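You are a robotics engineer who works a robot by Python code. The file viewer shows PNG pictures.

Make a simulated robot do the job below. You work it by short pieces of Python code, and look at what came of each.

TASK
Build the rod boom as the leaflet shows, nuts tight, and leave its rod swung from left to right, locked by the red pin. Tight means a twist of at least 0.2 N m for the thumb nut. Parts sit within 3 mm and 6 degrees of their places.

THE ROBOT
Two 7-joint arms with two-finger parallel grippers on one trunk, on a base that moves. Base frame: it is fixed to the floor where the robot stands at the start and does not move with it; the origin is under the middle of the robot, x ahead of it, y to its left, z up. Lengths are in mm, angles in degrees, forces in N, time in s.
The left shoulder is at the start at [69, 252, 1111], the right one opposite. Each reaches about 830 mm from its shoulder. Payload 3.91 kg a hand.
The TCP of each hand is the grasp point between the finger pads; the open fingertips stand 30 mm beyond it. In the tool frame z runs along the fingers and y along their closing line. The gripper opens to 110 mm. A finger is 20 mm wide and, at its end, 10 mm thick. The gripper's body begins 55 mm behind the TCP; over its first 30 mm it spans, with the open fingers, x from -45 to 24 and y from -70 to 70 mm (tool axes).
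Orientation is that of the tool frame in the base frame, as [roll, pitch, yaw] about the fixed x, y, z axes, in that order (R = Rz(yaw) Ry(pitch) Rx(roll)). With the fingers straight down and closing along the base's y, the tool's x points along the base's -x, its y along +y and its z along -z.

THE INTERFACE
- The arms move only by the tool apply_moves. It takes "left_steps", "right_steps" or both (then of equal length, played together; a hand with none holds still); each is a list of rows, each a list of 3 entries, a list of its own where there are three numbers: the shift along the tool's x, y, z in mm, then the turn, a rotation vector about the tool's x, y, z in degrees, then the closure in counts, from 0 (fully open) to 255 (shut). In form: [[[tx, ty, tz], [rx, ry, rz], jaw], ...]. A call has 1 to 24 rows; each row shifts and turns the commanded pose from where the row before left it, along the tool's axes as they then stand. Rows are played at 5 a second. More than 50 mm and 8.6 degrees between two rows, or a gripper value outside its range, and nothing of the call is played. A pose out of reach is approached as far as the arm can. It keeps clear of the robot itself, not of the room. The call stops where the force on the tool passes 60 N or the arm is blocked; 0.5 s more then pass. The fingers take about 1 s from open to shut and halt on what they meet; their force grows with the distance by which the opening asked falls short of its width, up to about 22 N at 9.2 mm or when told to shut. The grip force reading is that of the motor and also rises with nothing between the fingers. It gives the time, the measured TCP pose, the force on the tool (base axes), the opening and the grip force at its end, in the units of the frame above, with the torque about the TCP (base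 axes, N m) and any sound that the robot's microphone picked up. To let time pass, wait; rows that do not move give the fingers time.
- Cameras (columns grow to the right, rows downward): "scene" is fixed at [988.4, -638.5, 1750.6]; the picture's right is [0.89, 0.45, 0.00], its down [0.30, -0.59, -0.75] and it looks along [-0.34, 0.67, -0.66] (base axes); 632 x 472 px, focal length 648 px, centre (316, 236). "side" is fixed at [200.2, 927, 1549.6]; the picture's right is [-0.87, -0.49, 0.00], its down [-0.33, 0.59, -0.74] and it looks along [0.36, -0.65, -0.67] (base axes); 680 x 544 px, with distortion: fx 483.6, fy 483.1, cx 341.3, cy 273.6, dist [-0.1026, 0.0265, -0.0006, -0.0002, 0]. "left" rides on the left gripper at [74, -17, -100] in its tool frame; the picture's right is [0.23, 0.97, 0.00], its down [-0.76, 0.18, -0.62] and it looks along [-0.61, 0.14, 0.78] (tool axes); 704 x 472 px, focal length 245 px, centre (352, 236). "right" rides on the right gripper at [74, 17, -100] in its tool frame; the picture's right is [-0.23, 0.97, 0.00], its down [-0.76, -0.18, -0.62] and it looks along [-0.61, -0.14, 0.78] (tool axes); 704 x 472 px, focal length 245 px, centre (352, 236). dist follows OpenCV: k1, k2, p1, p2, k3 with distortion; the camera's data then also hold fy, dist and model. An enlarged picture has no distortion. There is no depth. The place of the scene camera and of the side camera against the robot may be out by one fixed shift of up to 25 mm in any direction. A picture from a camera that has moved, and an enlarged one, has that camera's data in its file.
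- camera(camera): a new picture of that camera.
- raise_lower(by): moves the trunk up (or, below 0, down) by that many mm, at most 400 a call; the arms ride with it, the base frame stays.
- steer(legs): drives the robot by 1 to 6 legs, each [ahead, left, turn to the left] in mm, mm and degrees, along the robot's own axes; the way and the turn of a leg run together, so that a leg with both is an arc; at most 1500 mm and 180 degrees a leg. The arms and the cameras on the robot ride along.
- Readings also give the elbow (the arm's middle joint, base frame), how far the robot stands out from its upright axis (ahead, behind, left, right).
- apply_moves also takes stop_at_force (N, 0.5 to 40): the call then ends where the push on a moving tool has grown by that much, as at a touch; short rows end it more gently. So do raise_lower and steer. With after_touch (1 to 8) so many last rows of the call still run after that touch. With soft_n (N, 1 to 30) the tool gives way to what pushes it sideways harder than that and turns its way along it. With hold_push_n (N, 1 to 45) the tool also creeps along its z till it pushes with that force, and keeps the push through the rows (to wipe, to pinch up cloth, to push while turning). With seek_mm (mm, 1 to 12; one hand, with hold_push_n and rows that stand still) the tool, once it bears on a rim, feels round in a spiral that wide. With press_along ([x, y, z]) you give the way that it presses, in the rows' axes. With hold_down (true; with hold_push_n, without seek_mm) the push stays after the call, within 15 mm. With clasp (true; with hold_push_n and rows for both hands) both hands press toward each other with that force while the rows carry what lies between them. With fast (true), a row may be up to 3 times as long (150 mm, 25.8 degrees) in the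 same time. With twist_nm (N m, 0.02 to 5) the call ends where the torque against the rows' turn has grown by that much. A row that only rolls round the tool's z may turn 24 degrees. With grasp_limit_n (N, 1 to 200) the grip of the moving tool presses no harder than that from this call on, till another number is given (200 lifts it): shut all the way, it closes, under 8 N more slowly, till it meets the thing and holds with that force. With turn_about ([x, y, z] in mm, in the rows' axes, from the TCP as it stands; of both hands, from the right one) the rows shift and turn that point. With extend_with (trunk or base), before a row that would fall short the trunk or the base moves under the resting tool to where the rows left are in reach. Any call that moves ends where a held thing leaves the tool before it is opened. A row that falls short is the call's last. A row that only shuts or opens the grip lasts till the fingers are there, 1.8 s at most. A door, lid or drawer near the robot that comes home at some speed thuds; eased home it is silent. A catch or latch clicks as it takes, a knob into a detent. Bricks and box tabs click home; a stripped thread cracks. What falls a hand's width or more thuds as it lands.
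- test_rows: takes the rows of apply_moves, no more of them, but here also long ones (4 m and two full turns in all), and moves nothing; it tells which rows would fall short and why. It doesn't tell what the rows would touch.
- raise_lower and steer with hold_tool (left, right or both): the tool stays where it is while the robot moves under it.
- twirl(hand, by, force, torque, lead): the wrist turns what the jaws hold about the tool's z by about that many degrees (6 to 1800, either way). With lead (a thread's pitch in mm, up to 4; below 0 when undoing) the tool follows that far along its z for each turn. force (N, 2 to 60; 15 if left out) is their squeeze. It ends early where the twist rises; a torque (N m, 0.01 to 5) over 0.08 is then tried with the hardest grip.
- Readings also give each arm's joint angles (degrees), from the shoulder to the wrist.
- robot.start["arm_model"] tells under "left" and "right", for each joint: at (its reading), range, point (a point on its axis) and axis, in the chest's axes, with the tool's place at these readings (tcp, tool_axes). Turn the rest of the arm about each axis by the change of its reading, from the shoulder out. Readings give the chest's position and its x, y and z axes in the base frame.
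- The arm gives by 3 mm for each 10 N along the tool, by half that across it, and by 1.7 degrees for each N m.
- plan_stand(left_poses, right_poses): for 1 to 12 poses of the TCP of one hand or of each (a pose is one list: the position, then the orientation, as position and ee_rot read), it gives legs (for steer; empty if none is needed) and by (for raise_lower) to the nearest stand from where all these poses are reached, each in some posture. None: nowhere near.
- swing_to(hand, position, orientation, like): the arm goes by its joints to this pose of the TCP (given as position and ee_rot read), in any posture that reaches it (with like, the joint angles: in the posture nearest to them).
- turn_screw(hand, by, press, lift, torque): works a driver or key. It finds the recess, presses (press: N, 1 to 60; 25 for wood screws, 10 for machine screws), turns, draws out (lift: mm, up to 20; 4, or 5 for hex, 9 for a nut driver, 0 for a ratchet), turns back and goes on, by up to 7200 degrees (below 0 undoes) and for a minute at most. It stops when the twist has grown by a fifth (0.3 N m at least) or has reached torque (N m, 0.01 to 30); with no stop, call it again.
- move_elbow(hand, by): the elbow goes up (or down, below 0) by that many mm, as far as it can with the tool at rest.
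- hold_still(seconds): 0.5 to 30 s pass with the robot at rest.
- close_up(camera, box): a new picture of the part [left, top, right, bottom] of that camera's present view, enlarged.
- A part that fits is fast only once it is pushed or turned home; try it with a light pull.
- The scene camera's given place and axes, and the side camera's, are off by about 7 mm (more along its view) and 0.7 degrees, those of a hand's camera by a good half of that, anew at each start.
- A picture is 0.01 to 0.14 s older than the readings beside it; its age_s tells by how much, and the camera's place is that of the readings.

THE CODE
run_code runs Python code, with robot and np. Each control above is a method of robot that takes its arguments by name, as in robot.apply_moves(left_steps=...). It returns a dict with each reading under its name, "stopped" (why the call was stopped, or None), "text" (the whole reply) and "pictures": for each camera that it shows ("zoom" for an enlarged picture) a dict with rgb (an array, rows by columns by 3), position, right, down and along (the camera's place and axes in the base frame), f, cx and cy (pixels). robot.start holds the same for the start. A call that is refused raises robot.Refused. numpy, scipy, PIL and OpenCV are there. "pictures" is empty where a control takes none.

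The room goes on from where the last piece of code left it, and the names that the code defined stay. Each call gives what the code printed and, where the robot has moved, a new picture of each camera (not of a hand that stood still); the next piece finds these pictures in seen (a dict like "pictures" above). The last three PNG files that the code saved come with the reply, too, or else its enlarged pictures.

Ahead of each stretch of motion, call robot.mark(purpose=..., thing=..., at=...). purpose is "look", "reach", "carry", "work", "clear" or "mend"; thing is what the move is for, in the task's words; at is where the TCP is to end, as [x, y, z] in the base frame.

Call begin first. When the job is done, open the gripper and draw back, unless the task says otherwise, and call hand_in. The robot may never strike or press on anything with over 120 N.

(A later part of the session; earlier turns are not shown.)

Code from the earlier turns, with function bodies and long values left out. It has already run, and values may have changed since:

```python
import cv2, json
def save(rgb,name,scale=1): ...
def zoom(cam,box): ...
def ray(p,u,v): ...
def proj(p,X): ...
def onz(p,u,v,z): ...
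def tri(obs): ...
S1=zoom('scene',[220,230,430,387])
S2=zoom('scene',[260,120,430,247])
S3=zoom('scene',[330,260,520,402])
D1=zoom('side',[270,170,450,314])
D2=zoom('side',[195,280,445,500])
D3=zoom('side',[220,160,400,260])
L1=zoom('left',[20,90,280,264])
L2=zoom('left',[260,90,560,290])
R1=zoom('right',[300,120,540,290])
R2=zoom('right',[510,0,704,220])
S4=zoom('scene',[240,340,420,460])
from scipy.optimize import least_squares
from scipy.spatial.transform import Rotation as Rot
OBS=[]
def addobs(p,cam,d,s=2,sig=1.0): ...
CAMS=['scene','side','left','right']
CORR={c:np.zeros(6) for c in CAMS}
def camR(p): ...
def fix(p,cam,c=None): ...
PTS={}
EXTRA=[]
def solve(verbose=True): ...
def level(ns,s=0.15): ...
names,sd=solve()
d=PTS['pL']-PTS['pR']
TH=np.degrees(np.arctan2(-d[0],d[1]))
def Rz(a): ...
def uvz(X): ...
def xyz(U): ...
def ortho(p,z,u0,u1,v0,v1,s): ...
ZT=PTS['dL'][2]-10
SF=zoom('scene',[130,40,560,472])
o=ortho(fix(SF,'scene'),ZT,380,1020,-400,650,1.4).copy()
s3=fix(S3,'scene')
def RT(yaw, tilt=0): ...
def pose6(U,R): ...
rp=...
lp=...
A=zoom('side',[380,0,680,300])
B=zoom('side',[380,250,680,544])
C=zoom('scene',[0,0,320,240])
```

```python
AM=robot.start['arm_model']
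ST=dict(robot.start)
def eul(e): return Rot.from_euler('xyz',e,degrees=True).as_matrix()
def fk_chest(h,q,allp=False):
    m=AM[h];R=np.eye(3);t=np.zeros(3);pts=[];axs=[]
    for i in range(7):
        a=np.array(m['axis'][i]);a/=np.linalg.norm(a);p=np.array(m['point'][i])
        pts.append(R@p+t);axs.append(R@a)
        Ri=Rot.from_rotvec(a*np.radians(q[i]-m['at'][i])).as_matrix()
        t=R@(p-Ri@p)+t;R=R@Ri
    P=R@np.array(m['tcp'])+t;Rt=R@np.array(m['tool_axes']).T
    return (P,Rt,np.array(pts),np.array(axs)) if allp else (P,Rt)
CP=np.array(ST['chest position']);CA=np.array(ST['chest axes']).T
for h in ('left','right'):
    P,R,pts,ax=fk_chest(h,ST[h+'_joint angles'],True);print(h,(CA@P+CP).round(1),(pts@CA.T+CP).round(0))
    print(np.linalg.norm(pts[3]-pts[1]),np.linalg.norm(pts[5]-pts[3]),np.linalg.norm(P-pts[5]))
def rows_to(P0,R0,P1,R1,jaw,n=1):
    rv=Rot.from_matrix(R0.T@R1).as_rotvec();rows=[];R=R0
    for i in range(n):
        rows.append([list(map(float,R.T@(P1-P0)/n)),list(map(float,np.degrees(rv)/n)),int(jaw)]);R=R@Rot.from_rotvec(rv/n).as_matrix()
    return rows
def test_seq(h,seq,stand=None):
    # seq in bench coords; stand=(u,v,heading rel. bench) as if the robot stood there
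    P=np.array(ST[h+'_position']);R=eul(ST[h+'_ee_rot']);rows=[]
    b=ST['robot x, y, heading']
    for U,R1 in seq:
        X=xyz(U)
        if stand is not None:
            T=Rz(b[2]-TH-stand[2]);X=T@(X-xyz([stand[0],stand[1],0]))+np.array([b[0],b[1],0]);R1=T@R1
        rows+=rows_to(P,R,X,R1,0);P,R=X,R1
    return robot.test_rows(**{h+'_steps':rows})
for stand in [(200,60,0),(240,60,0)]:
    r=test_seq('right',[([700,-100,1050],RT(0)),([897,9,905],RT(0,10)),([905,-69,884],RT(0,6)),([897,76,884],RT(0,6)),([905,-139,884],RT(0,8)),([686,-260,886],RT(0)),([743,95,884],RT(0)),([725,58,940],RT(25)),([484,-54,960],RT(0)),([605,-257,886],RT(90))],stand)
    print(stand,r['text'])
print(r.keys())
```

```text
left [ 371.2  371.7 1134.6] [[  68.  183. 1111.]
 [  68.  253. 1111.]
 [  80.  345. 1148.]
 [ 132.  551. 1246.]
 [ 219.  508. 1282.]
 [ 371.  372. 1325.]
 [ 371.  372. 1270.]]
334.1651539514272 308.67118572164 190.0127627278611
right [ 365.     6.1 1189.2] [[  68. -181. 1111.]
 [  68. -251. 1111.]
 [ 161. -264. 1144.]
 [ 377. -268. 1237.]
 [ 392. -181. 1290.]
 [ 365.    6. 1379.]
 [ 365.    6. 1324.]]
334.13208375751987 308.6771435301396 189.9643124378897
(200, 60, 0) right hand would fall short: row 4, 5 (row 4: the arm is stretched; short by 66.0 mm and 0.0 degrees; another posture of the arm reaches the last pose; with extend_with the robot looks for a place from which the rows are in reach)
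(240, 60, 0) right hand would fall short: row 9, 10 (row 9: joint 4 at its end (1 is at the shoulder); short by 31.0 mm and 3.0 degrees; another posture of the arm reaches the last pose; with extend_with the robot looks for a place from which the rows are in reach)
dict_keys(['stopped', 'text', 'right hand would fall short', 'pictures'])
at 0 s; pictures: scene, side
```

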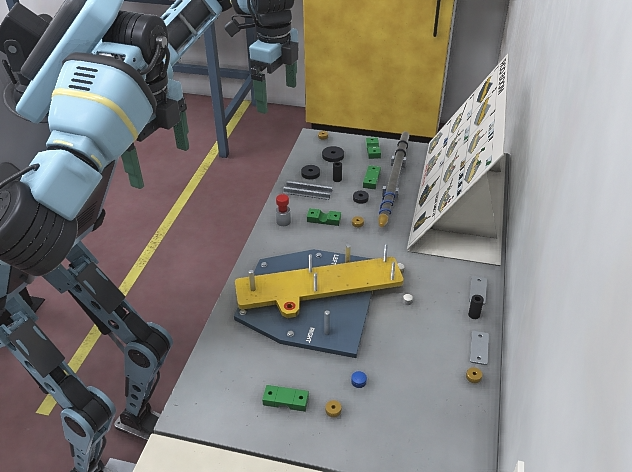

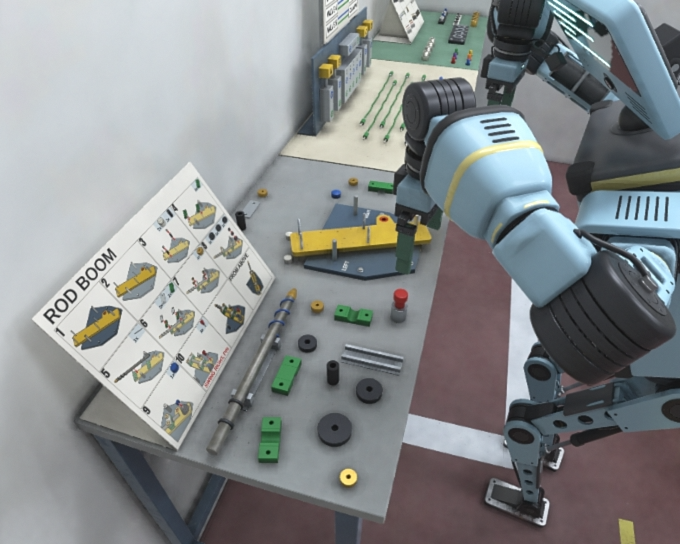

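```python
import time;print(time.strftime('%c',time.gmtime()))
for stand in [(220,110,0),(235,100,0)]:
    r=test_seq('right',[([700,-100,1050],RT(0)),([897,9,905],RT(0,10)),([641,-108,950],RT(0,10)),([771,14,885],RT(0)),([641,-108,950],RT(0)),([605,-257,886],RT(90)),([589,-5,960],RT(25)),([905,-69,884],RT(0,6)),([589,-5,960],RT(25)),([897,76,884],RT(0,6)),([725,58,940],RT(25)),([905,-139,884],RT(0,8)),([735,34,960],RT(0)),([686,-260,886],RT(0)),([600,-29,960],RT(0)),([715,-191,886],RT(0)),([484,-54,960],RT(0))],stand)
    print(stand,r['text'])
    r=test_seq('left',[([553,374,905],RT(0)),([641,72,950],RT(25)),([743,95,885],RT(25)),([641,72,950],RT(25)),([557,219,886],RT(92)),([589,-5,920],RT(25)),([614,517,886],RT(16)),([725,58,920],RT(25)),([688,372,895],RT(90)),([687,40,920],RT(205)),([660,200,1000],RT(100)),([633,392,886],RT(0)),([725,58,940],RT(25)),([633,218,886],RT(0)),([713,81,950],RT(25)),([478,544,886],RT(0)),([578,18,950],RT(25)),([521,469,886],RT(0)),([484,-54,920],RT(0)),([486,381,886],RT(0)),([472,192,935],RT(0)),([516,-57,950],RT(0))],stand)
    print(stand,r['text'])
def width(p,cam,X,px,s=2):
    q=fix(p,cam);return px/s*((X-q['position'])@q['along'])/q['f']
print('sleeve',width(S2,'scene',PTS['slA'],610-542),'nut',width(S2,'scene',PTS['nutB'],773-683),'dL',width(S2,'scene',PTS['dL'],627-462),'dM',width(S2,'scene',PTS['dM'],447-307),'dS',width(S2,'scene',PTS['dS'],808-692),'pin',width(S2,'scene',PTS['pin'],215-119),width(S2,'scene',PTS['pin'],204-137),'wc',width(S3,'scene',PTS['wc2'],551-486),'blue',width(S4,'scene',PTS['blue'],890-783),'post',width(S1,'scene',PTS['pR'],663-629),'stud',width(S1,'scene',PTS['sNR'],584-565),'rod',width(L2,'left',PTS['tip'],47))
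print('holes: saddle',width(S4,'scene',PTS['upAn'],31),'plate',width(S3,'scene',PTS['pl2m'],29),'sleeve',width(S3,'scene',PTS['slB'],42),'disc',width(S2,'scene',PTS['dM'],34),'nut',width(S4,'scene',PTS['nutA'],31))
s1=fix(S1,'scene');s4=fix(S4,'scene');l1=fix(L1,'left');l2=fix(L2,'left')
print('saddle',[uvz(onz(s4,u/2,v/2,867.4)).round(1) for u,v in [(187,366),(482,409),(461,515),(158,470)]])
print('plate',[uvz(onz(s3,u/2,v/2,856)).round(1) for u,v in [(946,470),(1057,484),(1049,692),(930,674)]])
PIV=np.array([562.6,-17.7,0]);
def boom(U): return Rz(-25)@(np.asarray(U)-PIV)
print('boom',[boom(uvz(onz(s1,u/2,v/2,885.5))).round(1) for u,v in [(500,238),(700,372),(1068,218),(98,380),(478,402),(340,420)]])
def hitplane(p,u,v,P,n):
    d=ray(p,u,v);return p['position']+d*((P-p['position'])@n)/(d@n)
Rl=eul(ST['left_ee_rot']);Pl=np.array(ST['left_position'])
for p,pts,s in ((l1,[(1328,392),(1328,560)],-1),(l2,[(917,535),(849,652)],1)):
    print([(Rl.T@(hitplane(p,u/2,v/2,Pl+Rl[:,1]*55*s,Rl[:,1])-Pl)).round(1) for u,v in pts])
```

```text
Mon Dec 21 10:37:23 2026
Traceback (most recent call last):
  File "code13", line 4, in <module>
    r=test_seq('right',[([700,-100,1050],RT(0)),([897,9,905],RT(0,10)),([641,-108,950],RT(0,10)),([771,14,885],RT(0)),([641,-108,950],RT(0)),([605,-257,886],RT(90)),([589,-5,960],RT(25)),([905,-69,884],RT(0,6)),([589,-5,960],RT(25)),([897,76,884],RT(0,6)),([725,58,940],RT(25)),([905,-139,884],RT(0,8)),([735,34,960],RT(0)),([686,-260,886],RT(0)),([600,-29,960],RT(0)),([715,-191,886],RT(0)),([484,-54,960],RT(0))],stand)
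  File "code12", line 32, in test_seq
    return robot.test_rows(**{h+'_steps':rows})
           ~~~~~~~~~~~~~~~^^^^^^^^^^^^^^^^^^^^^
Refused: row 16 goes too far
at 0 s; pictures: scene, side
```

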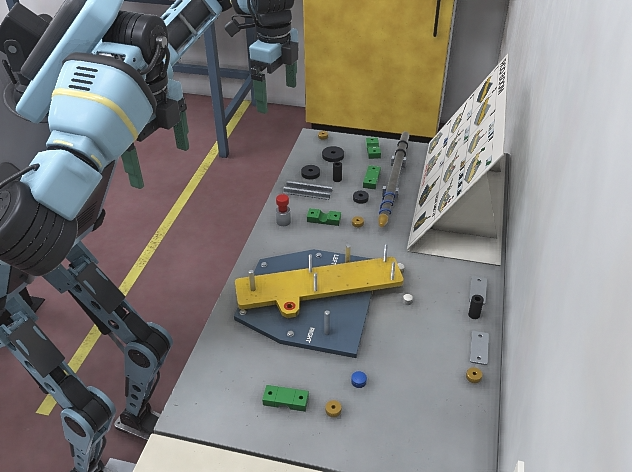

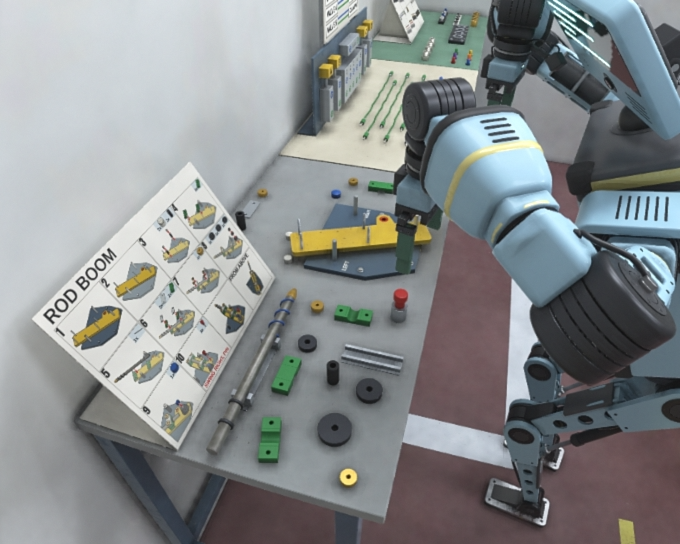

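```python
RS1=[([700,-100,1050],RT(0)),([897,9,905],RT(0,10)),([641,-108,950],RT(0,10)),([771,14,885],RT(0)),([641,-108,950],RT(0)),([605,-257,886],RT(90)),([589,-5,960],RT(25)),([905,-69,884],RT(0,6)),([589,-5,960],RT(25)),([897,76,884],RT(0,6)),([725,58,940],RT(25))]
RS2=[([725,58,940],RT(25)),([905,-139,884],RT(0,8)),([735,34,960],RT(0)),([686,-260,886],RT(0)),([600,-29,960],RT(0)),([715,-191,886],RT(0)),([484,-54,960],RT(0))]
LS1=[([553,374,905],RT(0)),([641,72,950],RT(25)),([743,95,885],RT(25)),([641,72,950],RT(25)),([557,219,886],RT(92)),([589,-5,920],RT(25)),([614,517,886],RT(16)),([725,58,920],RT(25)),([688,372,895],RT(90)),([687,40,920],RT(205)),([660,200,1000],RT(100))]
LS2=[([633,392,886],RT(0)),([725,58,940],RT(25)),([633,218,886],RT(0)),([713,81,950],RT(25)),([478,544,886],RT(0)),([578,18,950],RT(25))]
LS3=[([521,469,886],RT(0)),([484,-54,920],RT(0)),([486,381,886],RT(0)),([472,192,935],RT(0)),([516,-57,950],RT(0))]
for stand in [(220,110,0),(235,100,0)]:
    for h,s in (('right',RS1),('right',RS2),('left',LS1),('left',LS2),('left',LS3)):
        try: print(stand,test_seq(h,s,stand)['text'])
        except Exception as e: print(e)
def width(p,cam,X,px,s=2):
    q=fix(p,cam);return round(px/s*((X-q['position'])@q['along'])/q['f'],1)
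print('sleeve',width(S2,'scene',PTS['slA'],610-542),'nut',width(S2,'scene',PTS['nutB'],773-683),'dL',width(S2,'scene',PTS['dL'],627-462),'dM',width(S2,'scene',PTS['dM'],447-307),'dS',width(S2,'scene',PTS['dS'],808-692),'pin',width(S2,'scene',PTS['pin'],215-119),width(S2,'scene',PTS['pin'],204-137),'wc',width(S3,'scene',PTS['wc2'],551-486),'blue',width(S4,'scene',PTS['blue'],890-783),'post',width(S1,'scene',PTS['pR'],663-629),'stud',width(S1,'scene',PTS['sNR'],584-565),'rod',width(L2,'left',PTS['tip'],47))
print('holes: saddle',width(S4,'scene',PTS['upAn'],31),'plate',width(S3,'scene',PTS['pl2m'],29),'sleeve',width(S3,'scene',PTS['slB'],42),'disc',width(S2,'scene',PTS['dM'],34),'nut',width(S4,'scene',PTS['nutA'],31))
s1=fix(S1,'scene');s4=fix(S4,'scene');l1=fix(L1,'left');l2=fix(L2,'left')
print('saddle',[uvz(onz(s4,u/2,v/2,867.4)).round(1) for u,v in [(187,366),(482,409),(461,515),(158,470)]])
print('plate',[uvz(onz(s3,u/2,v/2,856)).round(1) for u,v in [(946,470),(1057,484),(1049,692),(930,674)]])
PIV=np.array([562.6,-17.7,0]);
def boom(U): return Rz(-25)@(np.asarray(U)-PIV)
print('boom',[boom(uvz(onz(s1,u/2,v/2,885.5))).round(1) for u,v in [(500,238),(700,372),(1068,218),(98,380),(478,402),(340,420)]])
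def hitplane(p,u,v,P,n):
    d=ray(p,u,v);return p['position']+d*((P-p['position'])@n)/(d@n)
Rl=eul(ST['left_ee_rot']);Pl=np.array(ST['left_position'])
for p,pts,s in ((l1,[(1328,392),(1328,560)],-1),(l2,[(917,535),(849,652)],1)):
    print([(Rl.T@(hitplane(p,u/2,v/2,Pl+Rl[:,1]*55*s,Rl[:,1])-Pl)).round(1) for u,v in pts])
```

```text
(220, 110, 0) every row is in reach
(220, 110, 0) right hand would fall short: row 7 (row 7: joint 4 at its end (1 is at the shoulder); short by 64.0 mm and 0.0 degrees; the last pose is in reach with the trunk moved by 100.0 mm; with extend_with the robot looks for a place from which the rows are in reach)
(220, 110, 0) left hand would fall short: row 2, 3, 4, 5, 6, 7, 8, 9, 10, 11 (row 2: joint 2 at its end (1 is at the shoulder); short by 149.0 mm and 12.0 degrees; another posture of the arm reaches the last pose; with extend_with the robot looks for a place from which the rows are in reach)
(220, 110, 0) left hand would fall short: row 2, 3, 4, 5, 6 (row 2: joint 2 at its end (1 is at the shoulder); short by 178.0 mm and 12.0 degrees; the last pose is in reach with the trunk moved by 50.0 mm; with extend_with the robot looks for a place from which the rows are in reach)
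(220, 110, 0) left hand would fall short: row 2, 3, 4, 5 (row 2: joint 4 at its end (1 is at the shoulder); short by 521.0 mm and 0.0 degrees; the last pose is in reach with the trunk moved by 50.0 mm; with extend_with the robot looks for a place from which the rows are in reach)
(235, 100, 0) every row is in reach
(235, 100, 0) right hand would fall short: row 7 (row 7: joint 4 at its end (1 is at the shoulder); short by 82.0 mm and 0.0 degrees; the last pose is in reach with the trunk moved by -250.0 mm; with extend_with the robot looks for a place from which the rows are in reach)
(235, 100, 0) left hand would fall short: row 1, 2, 3, 4, 5, 6, 7, 8, 9, 10, 11 (row 1: joint 4 at its end (1 is at the shoulder); short by 18.0 mm and 0.0 degrees; another posture of the arm reaches the last pose; with extend_with the robot looks for a place from which the rows are in reach)
(235, 100, 0) left hand would fall short: row 2, 3, 4, 5, 6 (row 2: joint 2 at its end (1 is at the shoulder); short by 164.0 mm and 11.0 degrees; the last pose is in reach with the trunk moved by 50.0 mm; with extend_with the robot looks for a place from which the rows are in reach)
(235, 100, 0) left hand would fall short: row 1, 2, 3, 4, 5 (row 1: joint 4 at its end (1 is at the shoulder); short by 23.0 mm and 0.0 degrees; the last pose is in reach with the trunk moved by 50.0 mm; with extend_with the robot looks for a place from which the rows are in reach)
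sleeve 21.5 nut 26.4 dL 55.4 dM 45.4 dS 35.7 pin 27.7 19.3 wc 18.7 blue 25.8 post 9.9 stud 5.8 rod 19.4
holes: saddle 7.3 plate 7.7 sleeve 11.6 disc 11.0 nut 7.2
saddle [array([ 568.8, -245.1,  867.4]), array([ 640.1, -240.6,  867.4]), array([ 642.7, -270.1,  867.4]), array([ 570.9, -274.8,  867.4])]
plate [array([895.6, -34.8, 856. ]), array([925.4, -32.9, 856. ]), array([ 926.5, -105.6,  856. ]), array([ 896. , -106.8,  856. ])]
boom [array([ 15.8,  34.2, 885.5]), array([ 66.3, -38.1, 885.5]), array([199.1,   6.1, 885.5]), array([-119. ,   -3.6,  885.5]), array([ -4.1, -36.9, 885.5]), array([-47.2, -35.9, 885.5])]
[array([ 10. , -55. ,  37.9]), array([-11. , -55. ,  38.6])]
[array([17.3, 55. , 21.4]), array([-1.1, 55. , 21.8])]
at 0 s; pictures: scene, side
```

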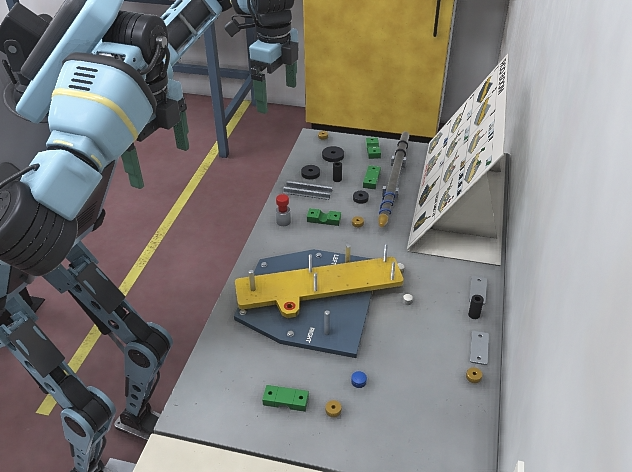

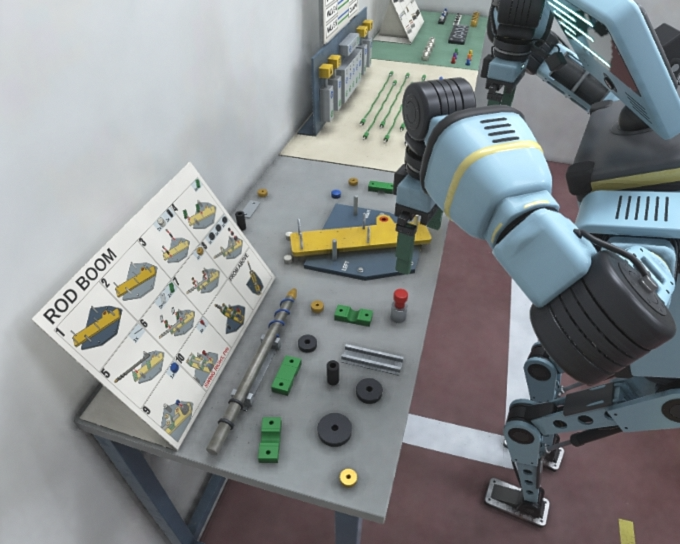

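```python
def ik(h,X,R,q0,cp,ca,w=None):
    rg=np.array(AM[h]['range'])
    def res(q):
        P,Rt=fk_chest(h,q)
        return np.concatenate([(ca@P+cp-X),np.degrees(Rot.from_matrix(ca@Rt@R.T).as_rotvec())*3,(q-q0)*0.01])
    s=least_squares(res,np.clip(q0,rg[:,0]+1,rg[:,1]-1),bounds=(rg[:,0],rg[:,1]))
    return s.x,np.linalg.norm(s.fun[:6])
def chest_at(stand):
    T=Rz(TH+stand[2]);return T@np.array([50.4,3.4,1120.4])+xyz([stand[0],stand[1],0]),T@CA
cp,ca=chest_at((220,110,0))
rng=np.random.default_rng(0);rg=np.array(AM['left']['range']);sol=[]
for i in range(60):
    q,e=ik('left',xyz([553,374,1000]),RT(0),rng.uniform(rg[:,0],rg[:,1]),cp,ca)
    if e<1: sol.append(q)
for q in sorted(sol,key=lambda q:q[0]): print(q.round(0),uvz(ca@fk_chest('left',q,True)[2][3]+cp).round(0))
FL1=zoom('left',[205,140,323,219]);FL2=zoom('left',[410,180,528,259]);FR1=zoom('right',[200,180,318,259]);FR2=zoom('right',[410,140,528,219])
save(np.vstack([np.hstack([FL1['rgb'],FL2['rgb']]),np.hstack([FR1['rgb'],FR2['rgb']])]),'f.png')
```

```text
[ -66.  115.  114.  140.  104. -104.   76.] [ 455.  655. 1109.]
[-40. 113.  85. 140. 106. -93.  73.] [ 437.  659. 1165.]
[ -25.  115.   69.  140.  -72.   87. -109.] [ 428.  656. 1199.]
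[-19. 116.  61. 140. 109. -84.  70.] [ 423.  653. 1214.]
[  -7.  120.   48.  140.  -69.   77. -112.] [ 413.  643. 1248.]
[  1. 124.  38. 140. 114. -71.  65.] [ 404.  629. 1279.]
[ 17. 147.  15. 140. 130. -48.  49.] [ 377.  540. 1381.]
[ 17. 147.  15. 140. 130. -48.  49.] [ 377.  540. 1381.]
[  17.  147.   15.  140.  -50.   48. -131.] [ 377.  540. 1381.]
[  96.   59.  -45.  140.  -78.  115. -101.] [ 471.  639. 1055.]
[  96.   59.  -45.  140.  102. -115.   79.] [ 471.  639. 1055.]
[  96.   59.  -45.  140.  102. -115.   79.] [ 471.  639. 1055.]
[  96.   59.  -45.  140.  102. -115.   79.] [ 471.  639. 1055.]
[  96.   59.  -45.  140.  102. -115.   79.] [ 471.  639. 1055.]
[ 101.   61.  -51.  140.  -78.  111. -102.] [ 466.  645. 1072.]
[ 114.   65.  -66.  140.  104. -104.   76.] [ 454.  655. 1109.]
[ 125.   66.  -78.  140.  -75.   99. -105.] [ 447.  658. 1133.]
[ 125.   66.  -78.  140.  -75.   99. -105.] [ 447.  658. 1133.]
[125.  66. -79. 140. 105. -99.  75.] [ 447.  658. 1135.]
[ 150.   66. -106.  140.  -72.   89. -108.] [ 431.  658. 1187.]
[ 162.   64. -120.  140.  -71.   83. -110.] [ 422.  652. 1217.]
[ 170.   61. -129.  140.  111.  -79.   69.] [ 416.  646. 1239.]
at 0 s; pictures: f.png
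```

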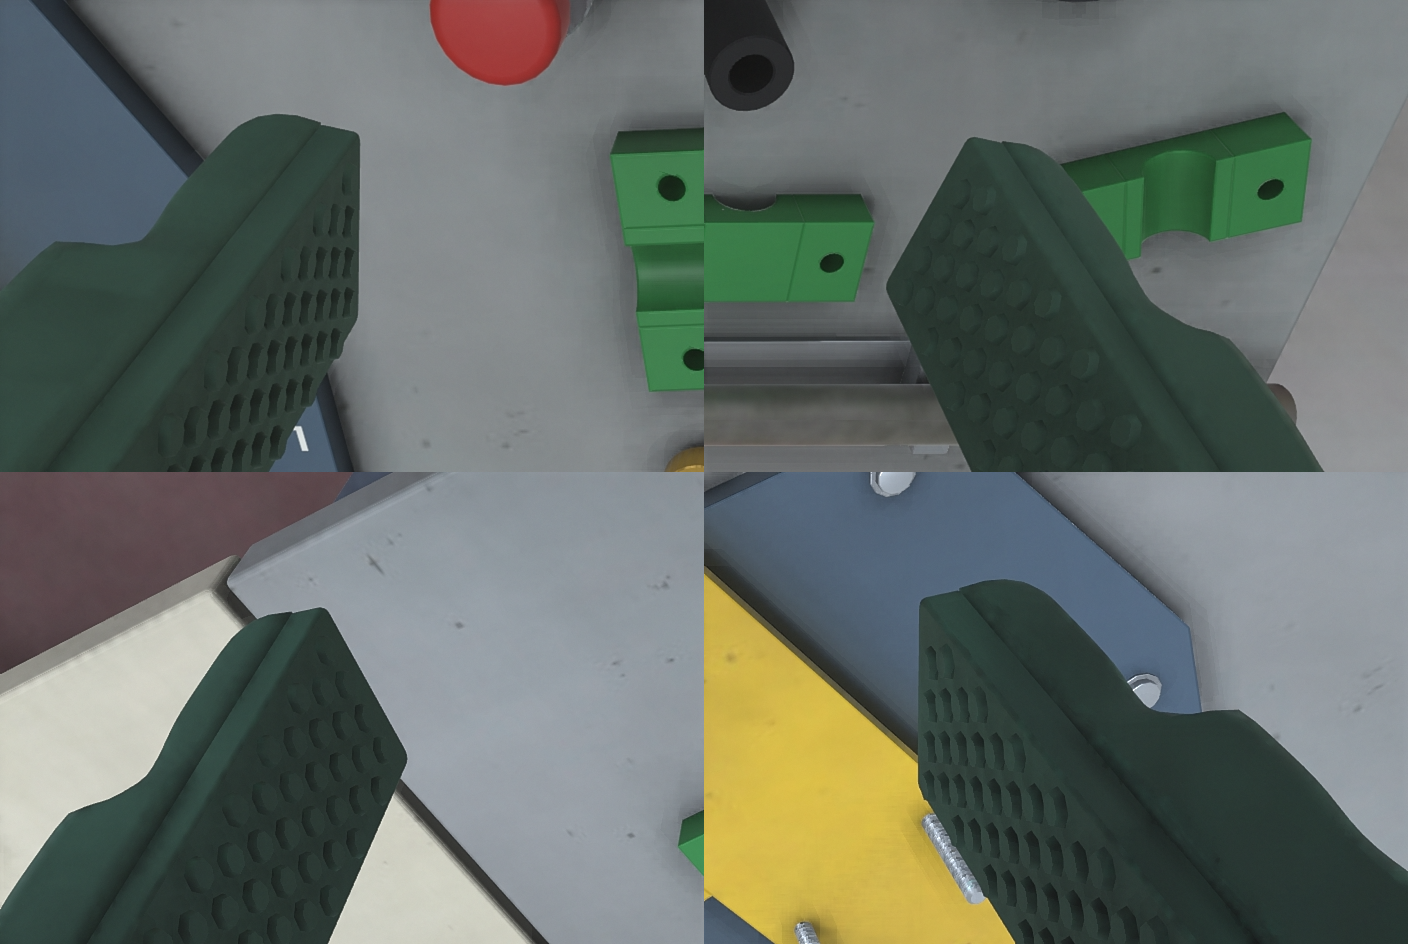

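```python
def upd(r):
    for k,v in r.items():
        if k not in('pictures','text','stopped'): ST[k]=v
    return r
def pose(h): return np.array(ST[h+'_position'],float),eul(ST[h+'_ee_rot'])
def mount(p,h):
    P,R=pose(h);return R.T@(p['position']-P),R.T@camR(p)
for h,p in(('left',FL1),('right',FR1)): print(h,[a.round(4) for a in mount(p,h)])
b=ST['robot x, y, heading'];d=xyz([220,110,0])[:2]-np.array(b[:2]);t=np.radians(TH)
al=np.linalg.solve(np.array([[np.sin(t),-(1-np.cos(t))],[1-np.cos(t),np.sin(t)]])/t,d)
print(al)
robot.mark(purpose='reach',thing='black sleeves on the bench',at=list(map(float,xyz([593,484,1135]))))
r=upd(robot.steer(legs=[[float(al[0]),float(al[1]),float(TH)]]))
print(r['text'])
```

```text
left [array([ 74.7283, -16.1696, -99.9   ]), array([[ 0.2264, -0.7611, -0.6079],
       [ 0.974 ,  0.1774,  0.1406],
       [ 0.0008, -0.6239,  0.7815]])]
right [array([ 72.8723,  18.5   , -98.673 ]), array([[-0.2279, -0.7604, -0.6082],
       [ 0.9737, -0.178 , -0.1424],
       [-0.    , -0.6246,  0.7809]])]
[206.17995966 137.73895289]
time_s: 2.3
left_position: [464.0, 604.9, 1133.4]
left_ee_rot: [179.9, 0.0, -166.9]
left_ft_force: [1.0, -0.3, 0.9]
left_moment: [0.01, -0.04, 0.0]
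left_grip_width: 109.9
left_grasp_force: 0.1
left_joint angles: [11.9, 112.8, 44.7, 116.3, -58.3, 101.7, -138.1]
left_elbow: [190.4, 725.4, 1248.3]
right_position: [540.4, 247.5, 1189.8]
right_ee_rot: [180.0, -0.1, -166.8]
right_ft_force: [-0.5, -0.4, -0.5]
right_moment: [0.04, -0.04, 0.03]
right_grip_width: 110.2
right_grasp_force: 0.1
right_joint angles: [138.9, 7.4, -63.5, 95.3, 114.8, -115.2, 98.3]
right_elbow: [613.8, -16.8, 1237.9]
trunk travel left (down, up): [-375.0, 139.0]
robot x, y, heading: [187.6, 156.3, 13.0]
stands out: [450.0, 299.0, 628.0, 333.0]
chest position: [235.2, 172.6, 1119.8]
chest axes: [[0.8522, 0.1975, -0.4845], [-0.2259, 0.9742, -0.0003], [0.4719, 0.1097, 0.8748]]
at 2 s; pictures: scene, right, left, side
```

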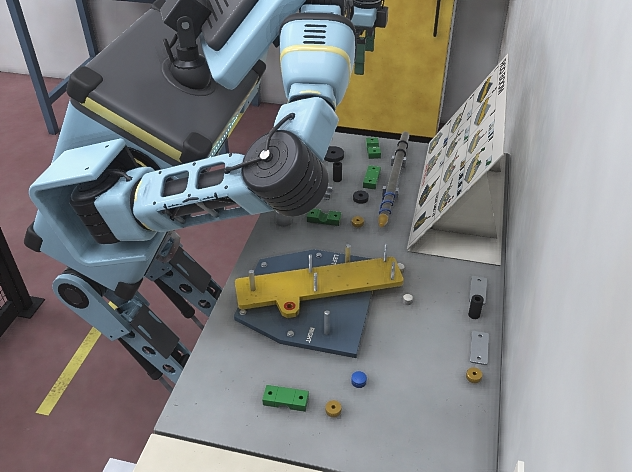

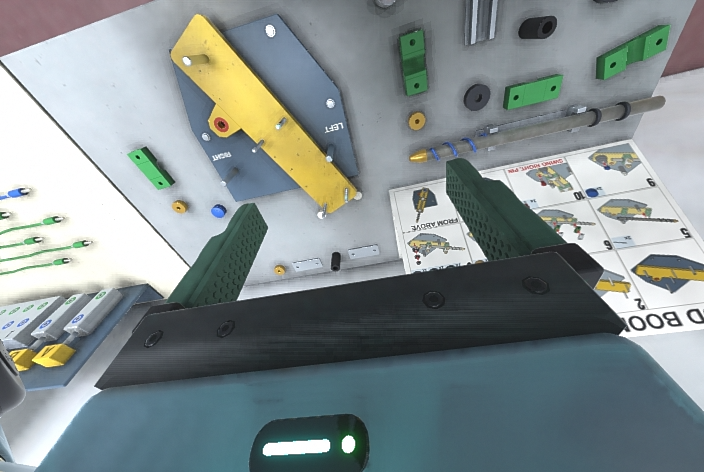

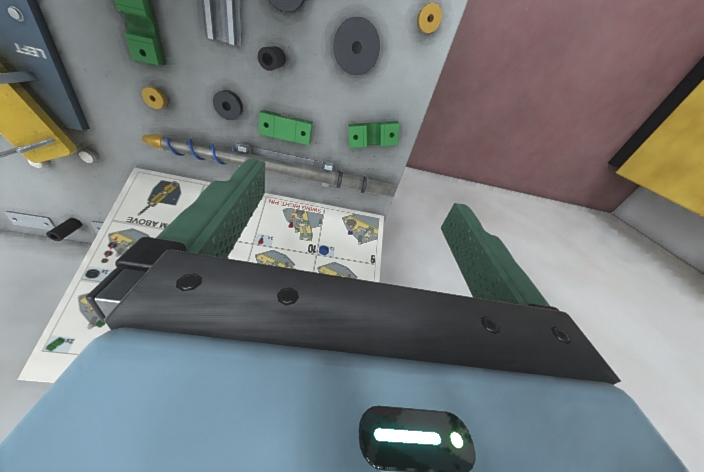

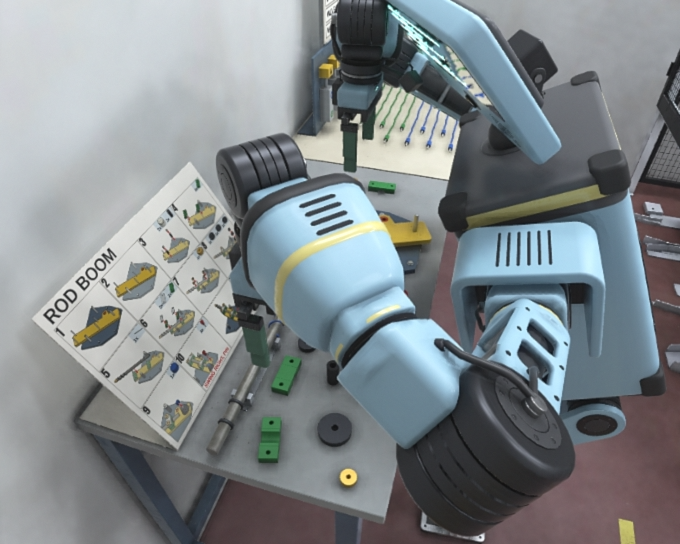

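```python
SZ={'scene':(632,472),'side':(680,544),'left':(704,472),'right':(704,472)}
def full(cam): 
    r=robot.camera(camera=cam);return r['pictures'][cam]
def projfull(p,cam,X):
    q=fix(p,cam)
    if cam!='side': return proj(q,X)
    d=camR(q).T@(X-q['position']);x,y=d[0]/d[2],d[1]/d[2];r2=x*x+y*y;k=1-0.1026*r2+0.0265*r2*r2
    return np.array([341.3+483.6*x*k,273.6+483.1*y*k])
def zoomat(cam,X,mag=6,pf=None):
    pf=full(cam) if pf is None else pf
    W,H=SZ[cam];c=projfull(pf,cam,X);w,h=W/mag,H/mag
    x0=np.clip(c[0]-w/2,0,W-w);y0=np.clip(c[1]-h/2,0,H-h)
    return zoom(cam,[x0,y0,x0+w,y0+h])
def patch(p,cam,X,half=10,n=240):
    # picture re-aimed straight at X, +-half mm; returns patch and a map to picture pixels
    q=fix(p,cam);d=X-q['position'];D=np.linalg.norm(d);a=d/D
    r=q['right']-a*(a@q['right']);r/=np.linalg.norm(r);dn=np.cross(a,r)
    def m(u,v): return proj(q,X+np.multiply.outer((np.asarray(u)-n/2)*2*half/n,r)+np.multiply.outer((np.asarray(v)-n/2)*2*half/n,dn))
    uu,vv=np.meshgrid(np.arange(n)+.5,np.arange(n)+.5);Q=(m(uu,vv)-0.5).astype(np.float32)
    return cv2.remap(p['rgb'],Q[...,0],Q[...,1],cv2.INTER_CUBIC),m
SH={}
def sheet(items,fn='sheet.png',half=10,n=240,cols=6,rad=None):
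    # items: (cam,name)
    SH.clear();ims=[];pf={}
    for cam,name in items:
        if cam not in pf: pf[cam]=full(cam)
        X=PTS[name];p=zoomat(cam,X,6,pf[cam]);im,m=patch(p,cam,X,half,n);SH[(cam,name)]=(p,m,n)
        im=np.clip(255*(im/255.)**0.7,0,255).astype(np.uint8).copy()
        r_=RAD.get(name)
        if r_:
            q=fix(p,cam);d=X-q['position'];D=np.linalg.norm(d);a=d/D;r=q['right']-a*(a@q['right']);r/=np.linalg.norm(r);dn=np.cross(a,r)
            for t in np.arange(0,6.28,0.3927):
                e=np.array([np.cos(t),np.sin(t),0])*r_;s=D/(D+e@a)*n/2/half
                cv2.circle(im,(int(n/2+e@r*s),int(n/2+e@dn*s)),1,(255,0,255),-1)
        cv2.drawMarker(im,(n//2,n//2),(255,0,0),0,10,1);cv2.putText(im,cam+' '+name,(3,14),0,0.5,(255,255,0),1);ims.append(im)
    while len(ims)%cols: ims.append(np.zeros_like(ims[0]))
    save(np.vstack([np.hstack(ims[i:i+cols]) for i in range(0,len(ims),cols)]),fn)
RAD={n:3.6 for n in PTS if n[:2] in('lo','up','pl','nu')};RAD.update(dL=5.5,dM=5.5,dS=5.5,slA=5.8,slB=5.8,pv=5,pL=5,pR=5,sFL=3,sFR=3,sNL=3,sNR=3,ring=5.5,b1=4.5,b2=4.5,b4=4.5,wc1=9,wc2=9,blue=12.9)
PTS['pl1p']=xyz([900.6,101.6,856]);RAD['pl1p']=3.6
for h in('left','right'): print(h,[a.round(4) for a in mount(seen[h],h)])
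sheet([('right',n) for n in 'pv ring b1 b2 pR pL sNL sNR sFL sFR upAn upAf nutA nutD pl2p pl2m pl1p slB loAn loAf nutB dS upBm upBp slA loBm loBp wc1'.split()]+[('left',n) for n in 'b2 loAf nutB dS slA dL upBm upBp loBm loBp nutC wc1 slB pl2p'.split()])
```

```text
left [array([  74.2354,  -17.0465, -100.9299]), array([[ 0.2286, -0.7605, -0.6077],
       [ 0.9735,  0.1804,  0.1404],
       [ 0.0028, -0.6237,  0.7816]])]
right [array([ 72.5204,  17.791 , -98.1736]), array([[-0.2297, -0.7603, -0.6077],
       [ 0.9733, -0.1792, -0.1437],
       [ 0.0003, -0.6244,  0.7811]])]
at 2 s; pictures: sheet.png
```

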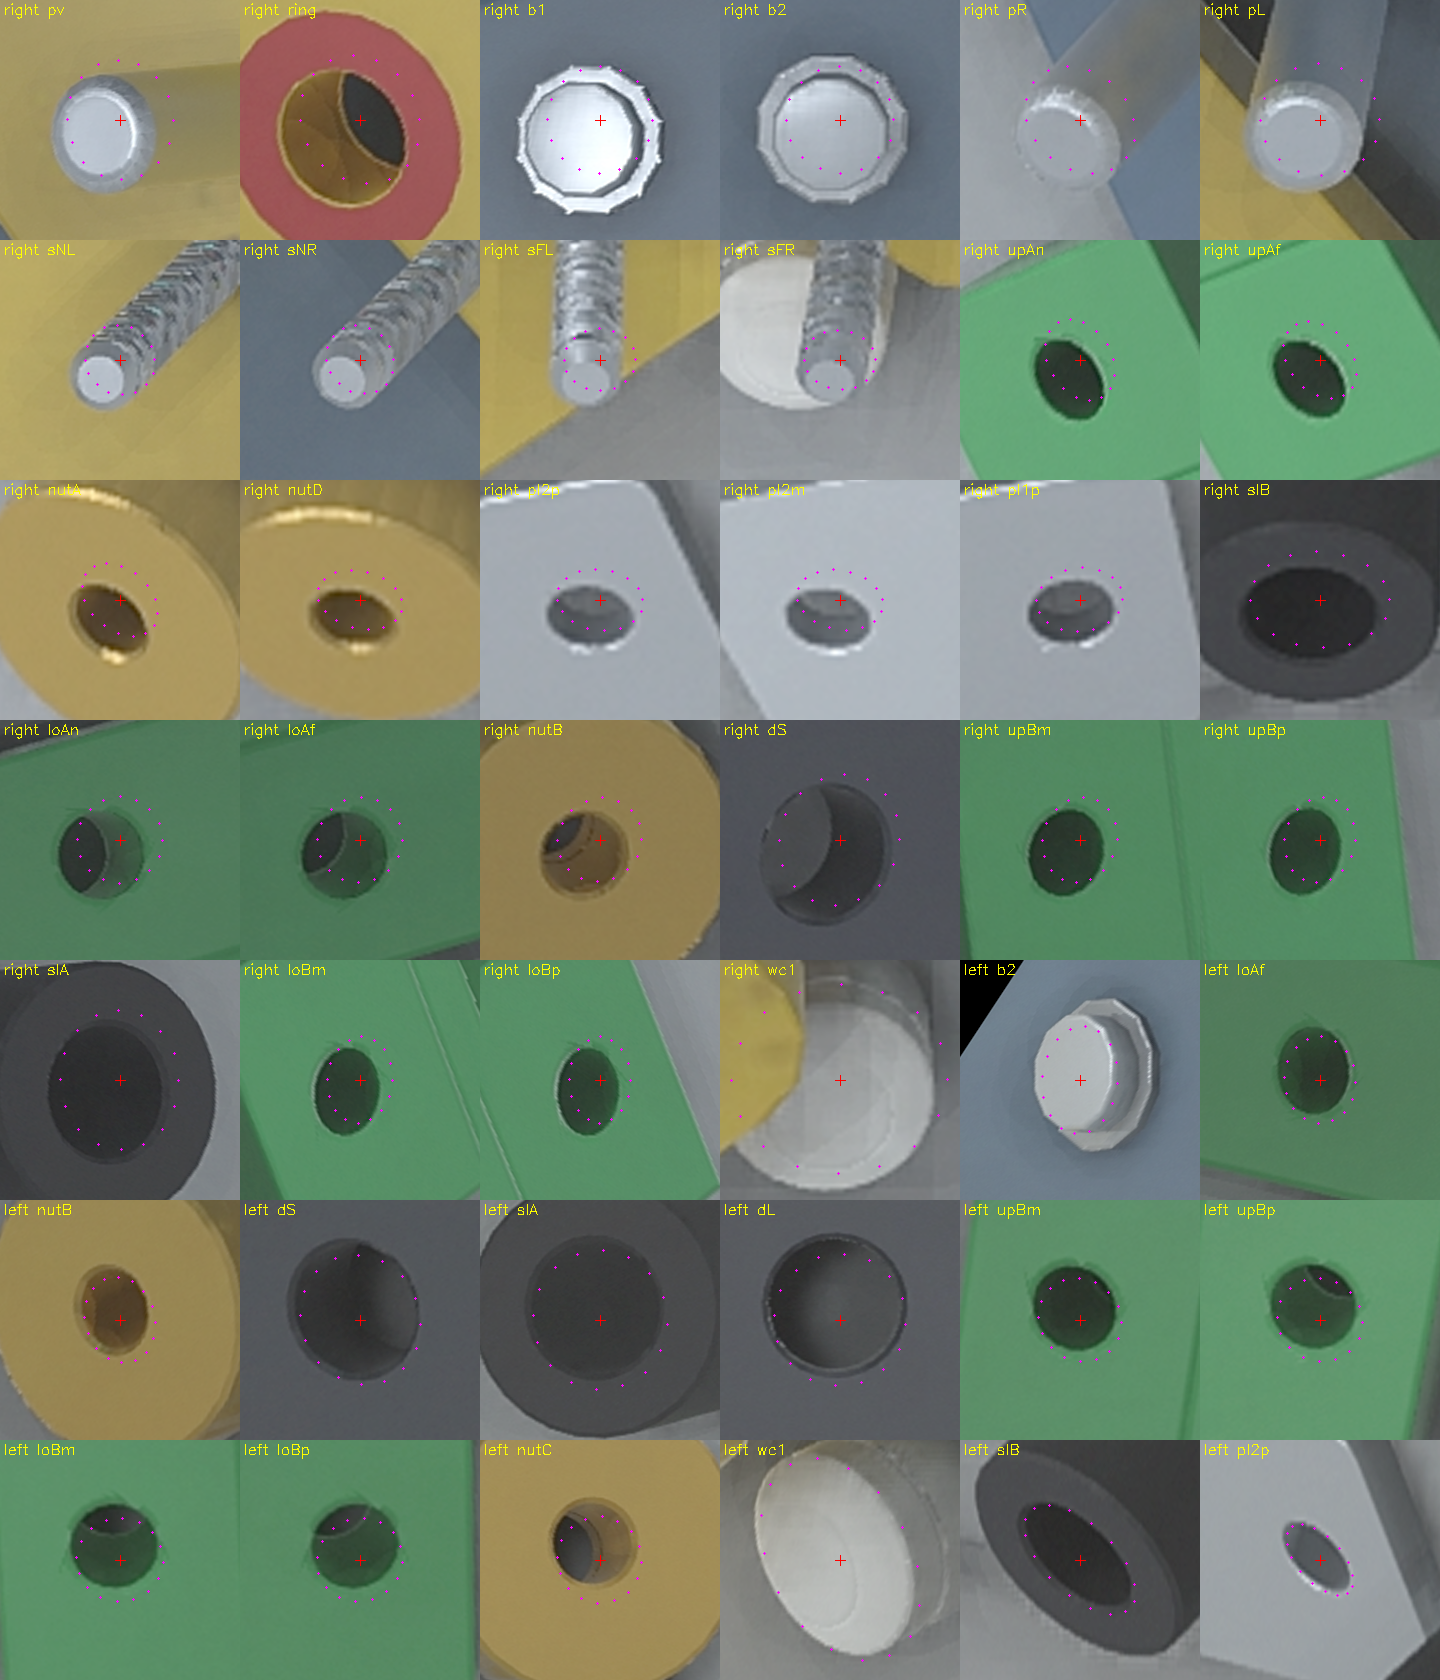

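```python
def take(cam,d,sig=1.0):
    for name,(u,v) in d.items():
        p,m,n=SH[(cam,name)];q=m(u,v);OBS.append(dict(p=p,cam=cam,name=name,u=float(q[0]),v=float(q[1]),sig=sig))
take('right',dict(pv=(99,135),ring=(102.5,138.5),b1=(101,138),b2=(111,135),pR=(107,143),pL=(103,141),sNL=(101,140),sNR=(102,139),sFL=(106,141),sFR=(109,142),upAn=(109,140),upAf=(109,139),nutA=(110,139),nutD=(111,139),pl2p=(111,136),pl2m=(108,138),pl1p=(111,132),slB=(109,134),loAn=(101,134),loAf=(104,135),nutB=(105,135),dS=(105,134),upBm=(106,132),upBp=(105,131),slA=(106,131),loBm=(106,131),loBp=(107,131)))
take('left',dict(b2=(113,113),loAf=(113,110),nutB=(111,110),dS=(113,109),slA=(113,108),dL=(114,105),upBm=(114,108),upBp=(113,106),loBm=(114,105),loBp=(114,106),nutC=(112,104),slB=(115,115),pl2p=(116,117)))
take('left',dict(wc1=(114,115)),3)
addobs(S3,'scene',dict(pl1p=(992,132)))
def nom(h):
    s=1 if h=='right' else -1;o=np.array([74.0,17.33*s,-100]);a=np.array([-o[0],-o[1],95]);a/=np.linalg.norm(a)
    r=np.array([-o[1],o[0],0]);r/=np.linalg.norm(r);return o,np.stack([r,np.cross(a,r),a],1)
print(nom('right'),nom('left'))
def toolpose(p,h):
    o,M=nom(h);R=camR(p)@M.T;return p['position']-R@o,R
FING=[]
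def addfing(p,h,w,sy,pts):
    for sx,(u,v) in zip((1,-1),pts): FING.append((h,p['f'],u-p['cx'],v-p['cy'],sx,sy,w))
addfing(FL1,'left',110,-1,[(359,134),(358,319)]);addfing(FL2,'left',110,1,[(971-704,136),(886-704,288)])
addfing(FR1,'right',110,-1,[(326,607-472),(408,760-472)]);addfing(FR2,'right',110,1,[(920-704,599-472),(918-704,788-472)])
from scipy.sparse import lil_matrix
VERR={};FP=np.array([10,0,30.]);SIGV=[0.25,0.04]
def vkey(o): return (o['cam'],)+tuple(np.round(o['p']['position'],2))+tuple(np.round(o['p']['right'],4))
def solve(verbose=True):
    global FP
    cnt={}
    for o in OBS: cnt.setdefault(o['name'],set()).add(vkey(o))
    names=sorted(n for n in cnt if len(cnt[n])>=2)
    obs=[o for o in OBS if o['name'] in names]
    for n in names:
        if n not in PTS: PTS[n]=tri([(fix(o['p'],o['cam']),o['u'],o['v']) for o in obs if o['name']==n])[0]
    idx={n:i for i,n in enumerate(names)}
    vs=sorted({vkey(o) for o in obs});vi=np.array([vs.index(vkey(o)) for o in obs]);nv=len(vs)
    ci=np.array([CAMS.index(o['cam']) for o in obs]);pi=np.array([idx[o['name']] for o in obs])
    Ms=np.array([camR(o['p']) for o in obs]);Os=np.array([o['p']['position'] for o in obs])
    f=np.array([o['p']['f'] for o in obs]);uv=np.array([[o['u']-o['p']['cx'],o['v']-o['p']['cy']] for o in obs]);sg=np.array([o['sig'] for o in obs])
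    NM={h:nom(h) for h in('left','right')}
    def res(x,raw=False):
        C=x[:24].reshape(4,6);fp=x[24:27];V=x[27:27+6*nv].reshape(-1,6);X=x[27+6*nv:].reshape(-1,3)
        T=C[ci]+V[vi];Rs=Rot.from_rotvec(np.radians(T[:,3:])).as_matrix()
        d=np.einsum('nji,nj->ni',Ms,X[pi]-Os)-T[:,:3]
        d=np.einsum('nji,nj->ni',Rs,d)
        e=(d[:,:2]/d[:,2:]*f[:,None]-uv)
        Rc=Rot.from_rotvec(np.radians(C[:,3:])).as_matrix();fe=[]
        for h,ff,u,v,sx,sy,w in FING:
            k=CAMS.index(h);o,M=NM[h];dd=Rc[k].T@(M.T@(np.array([sx*fp[0],sy*(w/2+fp[1]),fp[2]])-o)-C[k,:3])
            fe.append((dd[:2]/dd[2]-np.array([u,v])/ff)*dd[2])
        fe=np.array(fe)
        if raw: return e,e*(d[:,2]/f)[:,None],fe
        sig=np.sqrt((0.5*sg)**2+(0.1*sg*f/d[:,2])**2)
        pr=np.concatenate([C[:2,:3].ravel()/15,C[:2,3:].ravel()/0.6,C[2:,:3].ravel()/2.5,C[2:,3:].ravel()/0.35,(fp-[10,0,30])/[0.7,0.5,0.7],V[:,:3].ravel()/SIGV[0],V[:,3:].ravel()/SIGV[1]])
        P={n:X[i] for n,i in idx.items()}
        ex=[np.atleast_1d(g(P,C)) for g in EXTRA]
        return np.concatenate([(e/sig[:,None]).ravel(),fe.ravel()/0.2,pr]+ex)
    x0=np.concatenate([CORR[c] for c in CAMS]+[FP]+[VERR.get(v,np.zeros(6)) for v in vs]+[PTS[n] for n in names])
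    s=least_squares(res,x0,loss='soft_l1',f_scale=2,max_nfev=25)
    for i,c in enumerate(CAMS): CORR[c]=s.x[6*i:6*i+6]
    FP=s.x[24:27]
    for i,v in enumerate(vs): VERR[v]=s.x[27+6*i:33+6*i]
    for n,i in idx.items(): PTS[n]=s.x[27+6*nv+3*i:30+6*nv+3*i]
    e,em,fe=res(s.x,True)
    cov=np.linalg.pinv(s.jac.T@s.jac);sd=np.sqrt(np.diag(cov))
    if verbose:
        for i,c in enumerate(CAMS): print(c,CORR[c].round(2),sd[6*i:6*i+6].round(2))
        print('rms px',np.sqrt((e**2).mean()).round(2),'mm',np.sqrt((em**2).mean()).round(2),'fing',FP.round(2),np.abs(fe).max().round(2))
        for v in vs[-30:]:
            if v[0] in('left','right'): print('  view',v[0],np.round(v[1:4]),VERR[v].round(2))
        for o,a,b in zip(obs,e,em):
            if np.linalg.norm(b)>0.8: print('  big',o['cam'],o['name'],a.round(1),b.round(1))
    return names,sd[27+6*nv:].reshape(-1,3)
EXTRA.append(level(['pl1p','pl2p','pl2m']))
names,sd=solve()
def show(ns): print('; '.join(f"{n} {uvz(PTS[n]).round(1)}" for n in ns))
show(names);print(sd.mean(0))
for h in('left','right'): print(h,toolpose(seen[h],h)[0],ST[h+'_position'],toolpose(robot.start['pictures'][h],h)[0],robot.start[h+'_position'])
```

```text
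(array([  74.  ,   17.33, -100.  ]), array([[-0.22801982, -0.76028954, -0.60824895],
       [ 0.97365649, -0.17805159, -0.14244533],
       [ 0.        , -0.62470589,  0.78086013]])) (array([  74.  ,  -17.33, -100.  ]), array([[ 0.22801982, -0.76028954, -0.60824895],
       [ 0.97365649,  0.17805159,  0.14244533],
       [ 0.        , -0.62470589,  0.78086013]]))
scene [ -3.54  -0.25 -16.78   0.27  -0.58   0.18] [1.91 1.77 2.19 0.05 0.07 0.07]
side [  5.86 -15.68 -10.1   -0.04  -0.03  -0.36] [1.32 1.43 1.54 0.06 0.07 0.07]
left [-5.06  0.64  0.66  0.37 -0.15  0.1 ] [0.19 0.9  1.59 0.07 0.05 0.05]
right [ 1.12 -0.54  1.21 -0.13  0.28  0.1 ] [0.18 0.91 1.58 0.06 0.05 0.05]
rms px 0.3 mm 0.19 fing [10.04  2.53 32.49] 0.28
  view left [ 299.  354. 1235.] [ 0.68 -0.15  0.06  0.04  0.05 -0.04]
  view left [ 396.  571. 1234.] [ 1.16  0.04  0.05 -0.03  0.02  0.06]
  view right [ 292.   25. 1288.] [ 0.09  0.06  0.14 -0.02  0.02 -0.03]
  view right [ 466.  248. 1288.] [ 0.49 -1.03 -0.61  0.06  0.02  0.04]
  big right cML [-0.8 -1.5] [-0.5 -1. ]
  big right blue [0.4 1.2] [0.3 1.1]
b1 [476.5  35.7 866.6]; b2 [577.3  88.7 867.3]; b4 [ 576.9 -126.4  866.8]; blue [ 715.7 -191.4  865. ]; cFL [701.3 105.4 863.4]; cFR [ 701.6 -142.7  863.3]; cML [562.5 105.4 863.5]; cNL [463.4  50.6 863.1]; cNR [ 463.1 -108.2  863.3]; dL [521.7 467.6 863.4]; dM [486.1 379.4 863.5]; dS [622.4 310.1 863.4]; loAf [583.4 218.9 867.6]; loAn [531.7 216.8 867.6]; loBm [622.  490.4 867.5]; loBp [607.4 540.2 867.5]; nutA [ 686.8 -260.   866.2]; nutB [633.7 216.5 866.4]; nutC [478.1 542.3 866.3]; nutD [ 904.6 -139.7  866.2]; pL [641.3  71.3 918.5]; pR [ 641.2 -108.8  918.4]; pin [472.5 190.8 917.3]; pl1p [900.7 101.  855.5]; pl2m [911.2 -95.7 855.4]; pl2p [910.5 -43.9 855.4]; pv [484.9 -55.3 932.7]; ring [563.4 -79.8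 885.8]; sFL [714.   80.3 929.2]; sFR [736.1  33.2 929.2]; sNL [578.7  17.  929.2]; sNR [600.5 -30.  929.3]; slA [553.5 372.2 896.3]; slB [896.9   8.1 896. ]; tip [687.8 198.8 877.2]; upAf [ 631.6 -256.   867.5]; upAn [ 579.9 -259.3  867.5]; upBm [633.8 364.  867.6]; upBp [633.8 415.9 867.5]; wc1 [743.6  94.5 864.5]; wc2 [770.9  13.4 864.9]
[1.32660613 0.5082712  1.85045398]
left [ 463.70385493  604.85175347 1134.23765102] [464.0, 604.9, 1133.4] [ 372.62151793  371.73083484 1134.62484615] [373.4, 370.8, 1134.8]
right [ 541.69278891  248.12493514 1187.94136881] [540.4, 247.5, 1189.8] [ 365.81426033    7.3813638  1187.86085325] [364.7, 6.2, 1189.2]
at 2 s; pictures: none, as the robot has not moved
```

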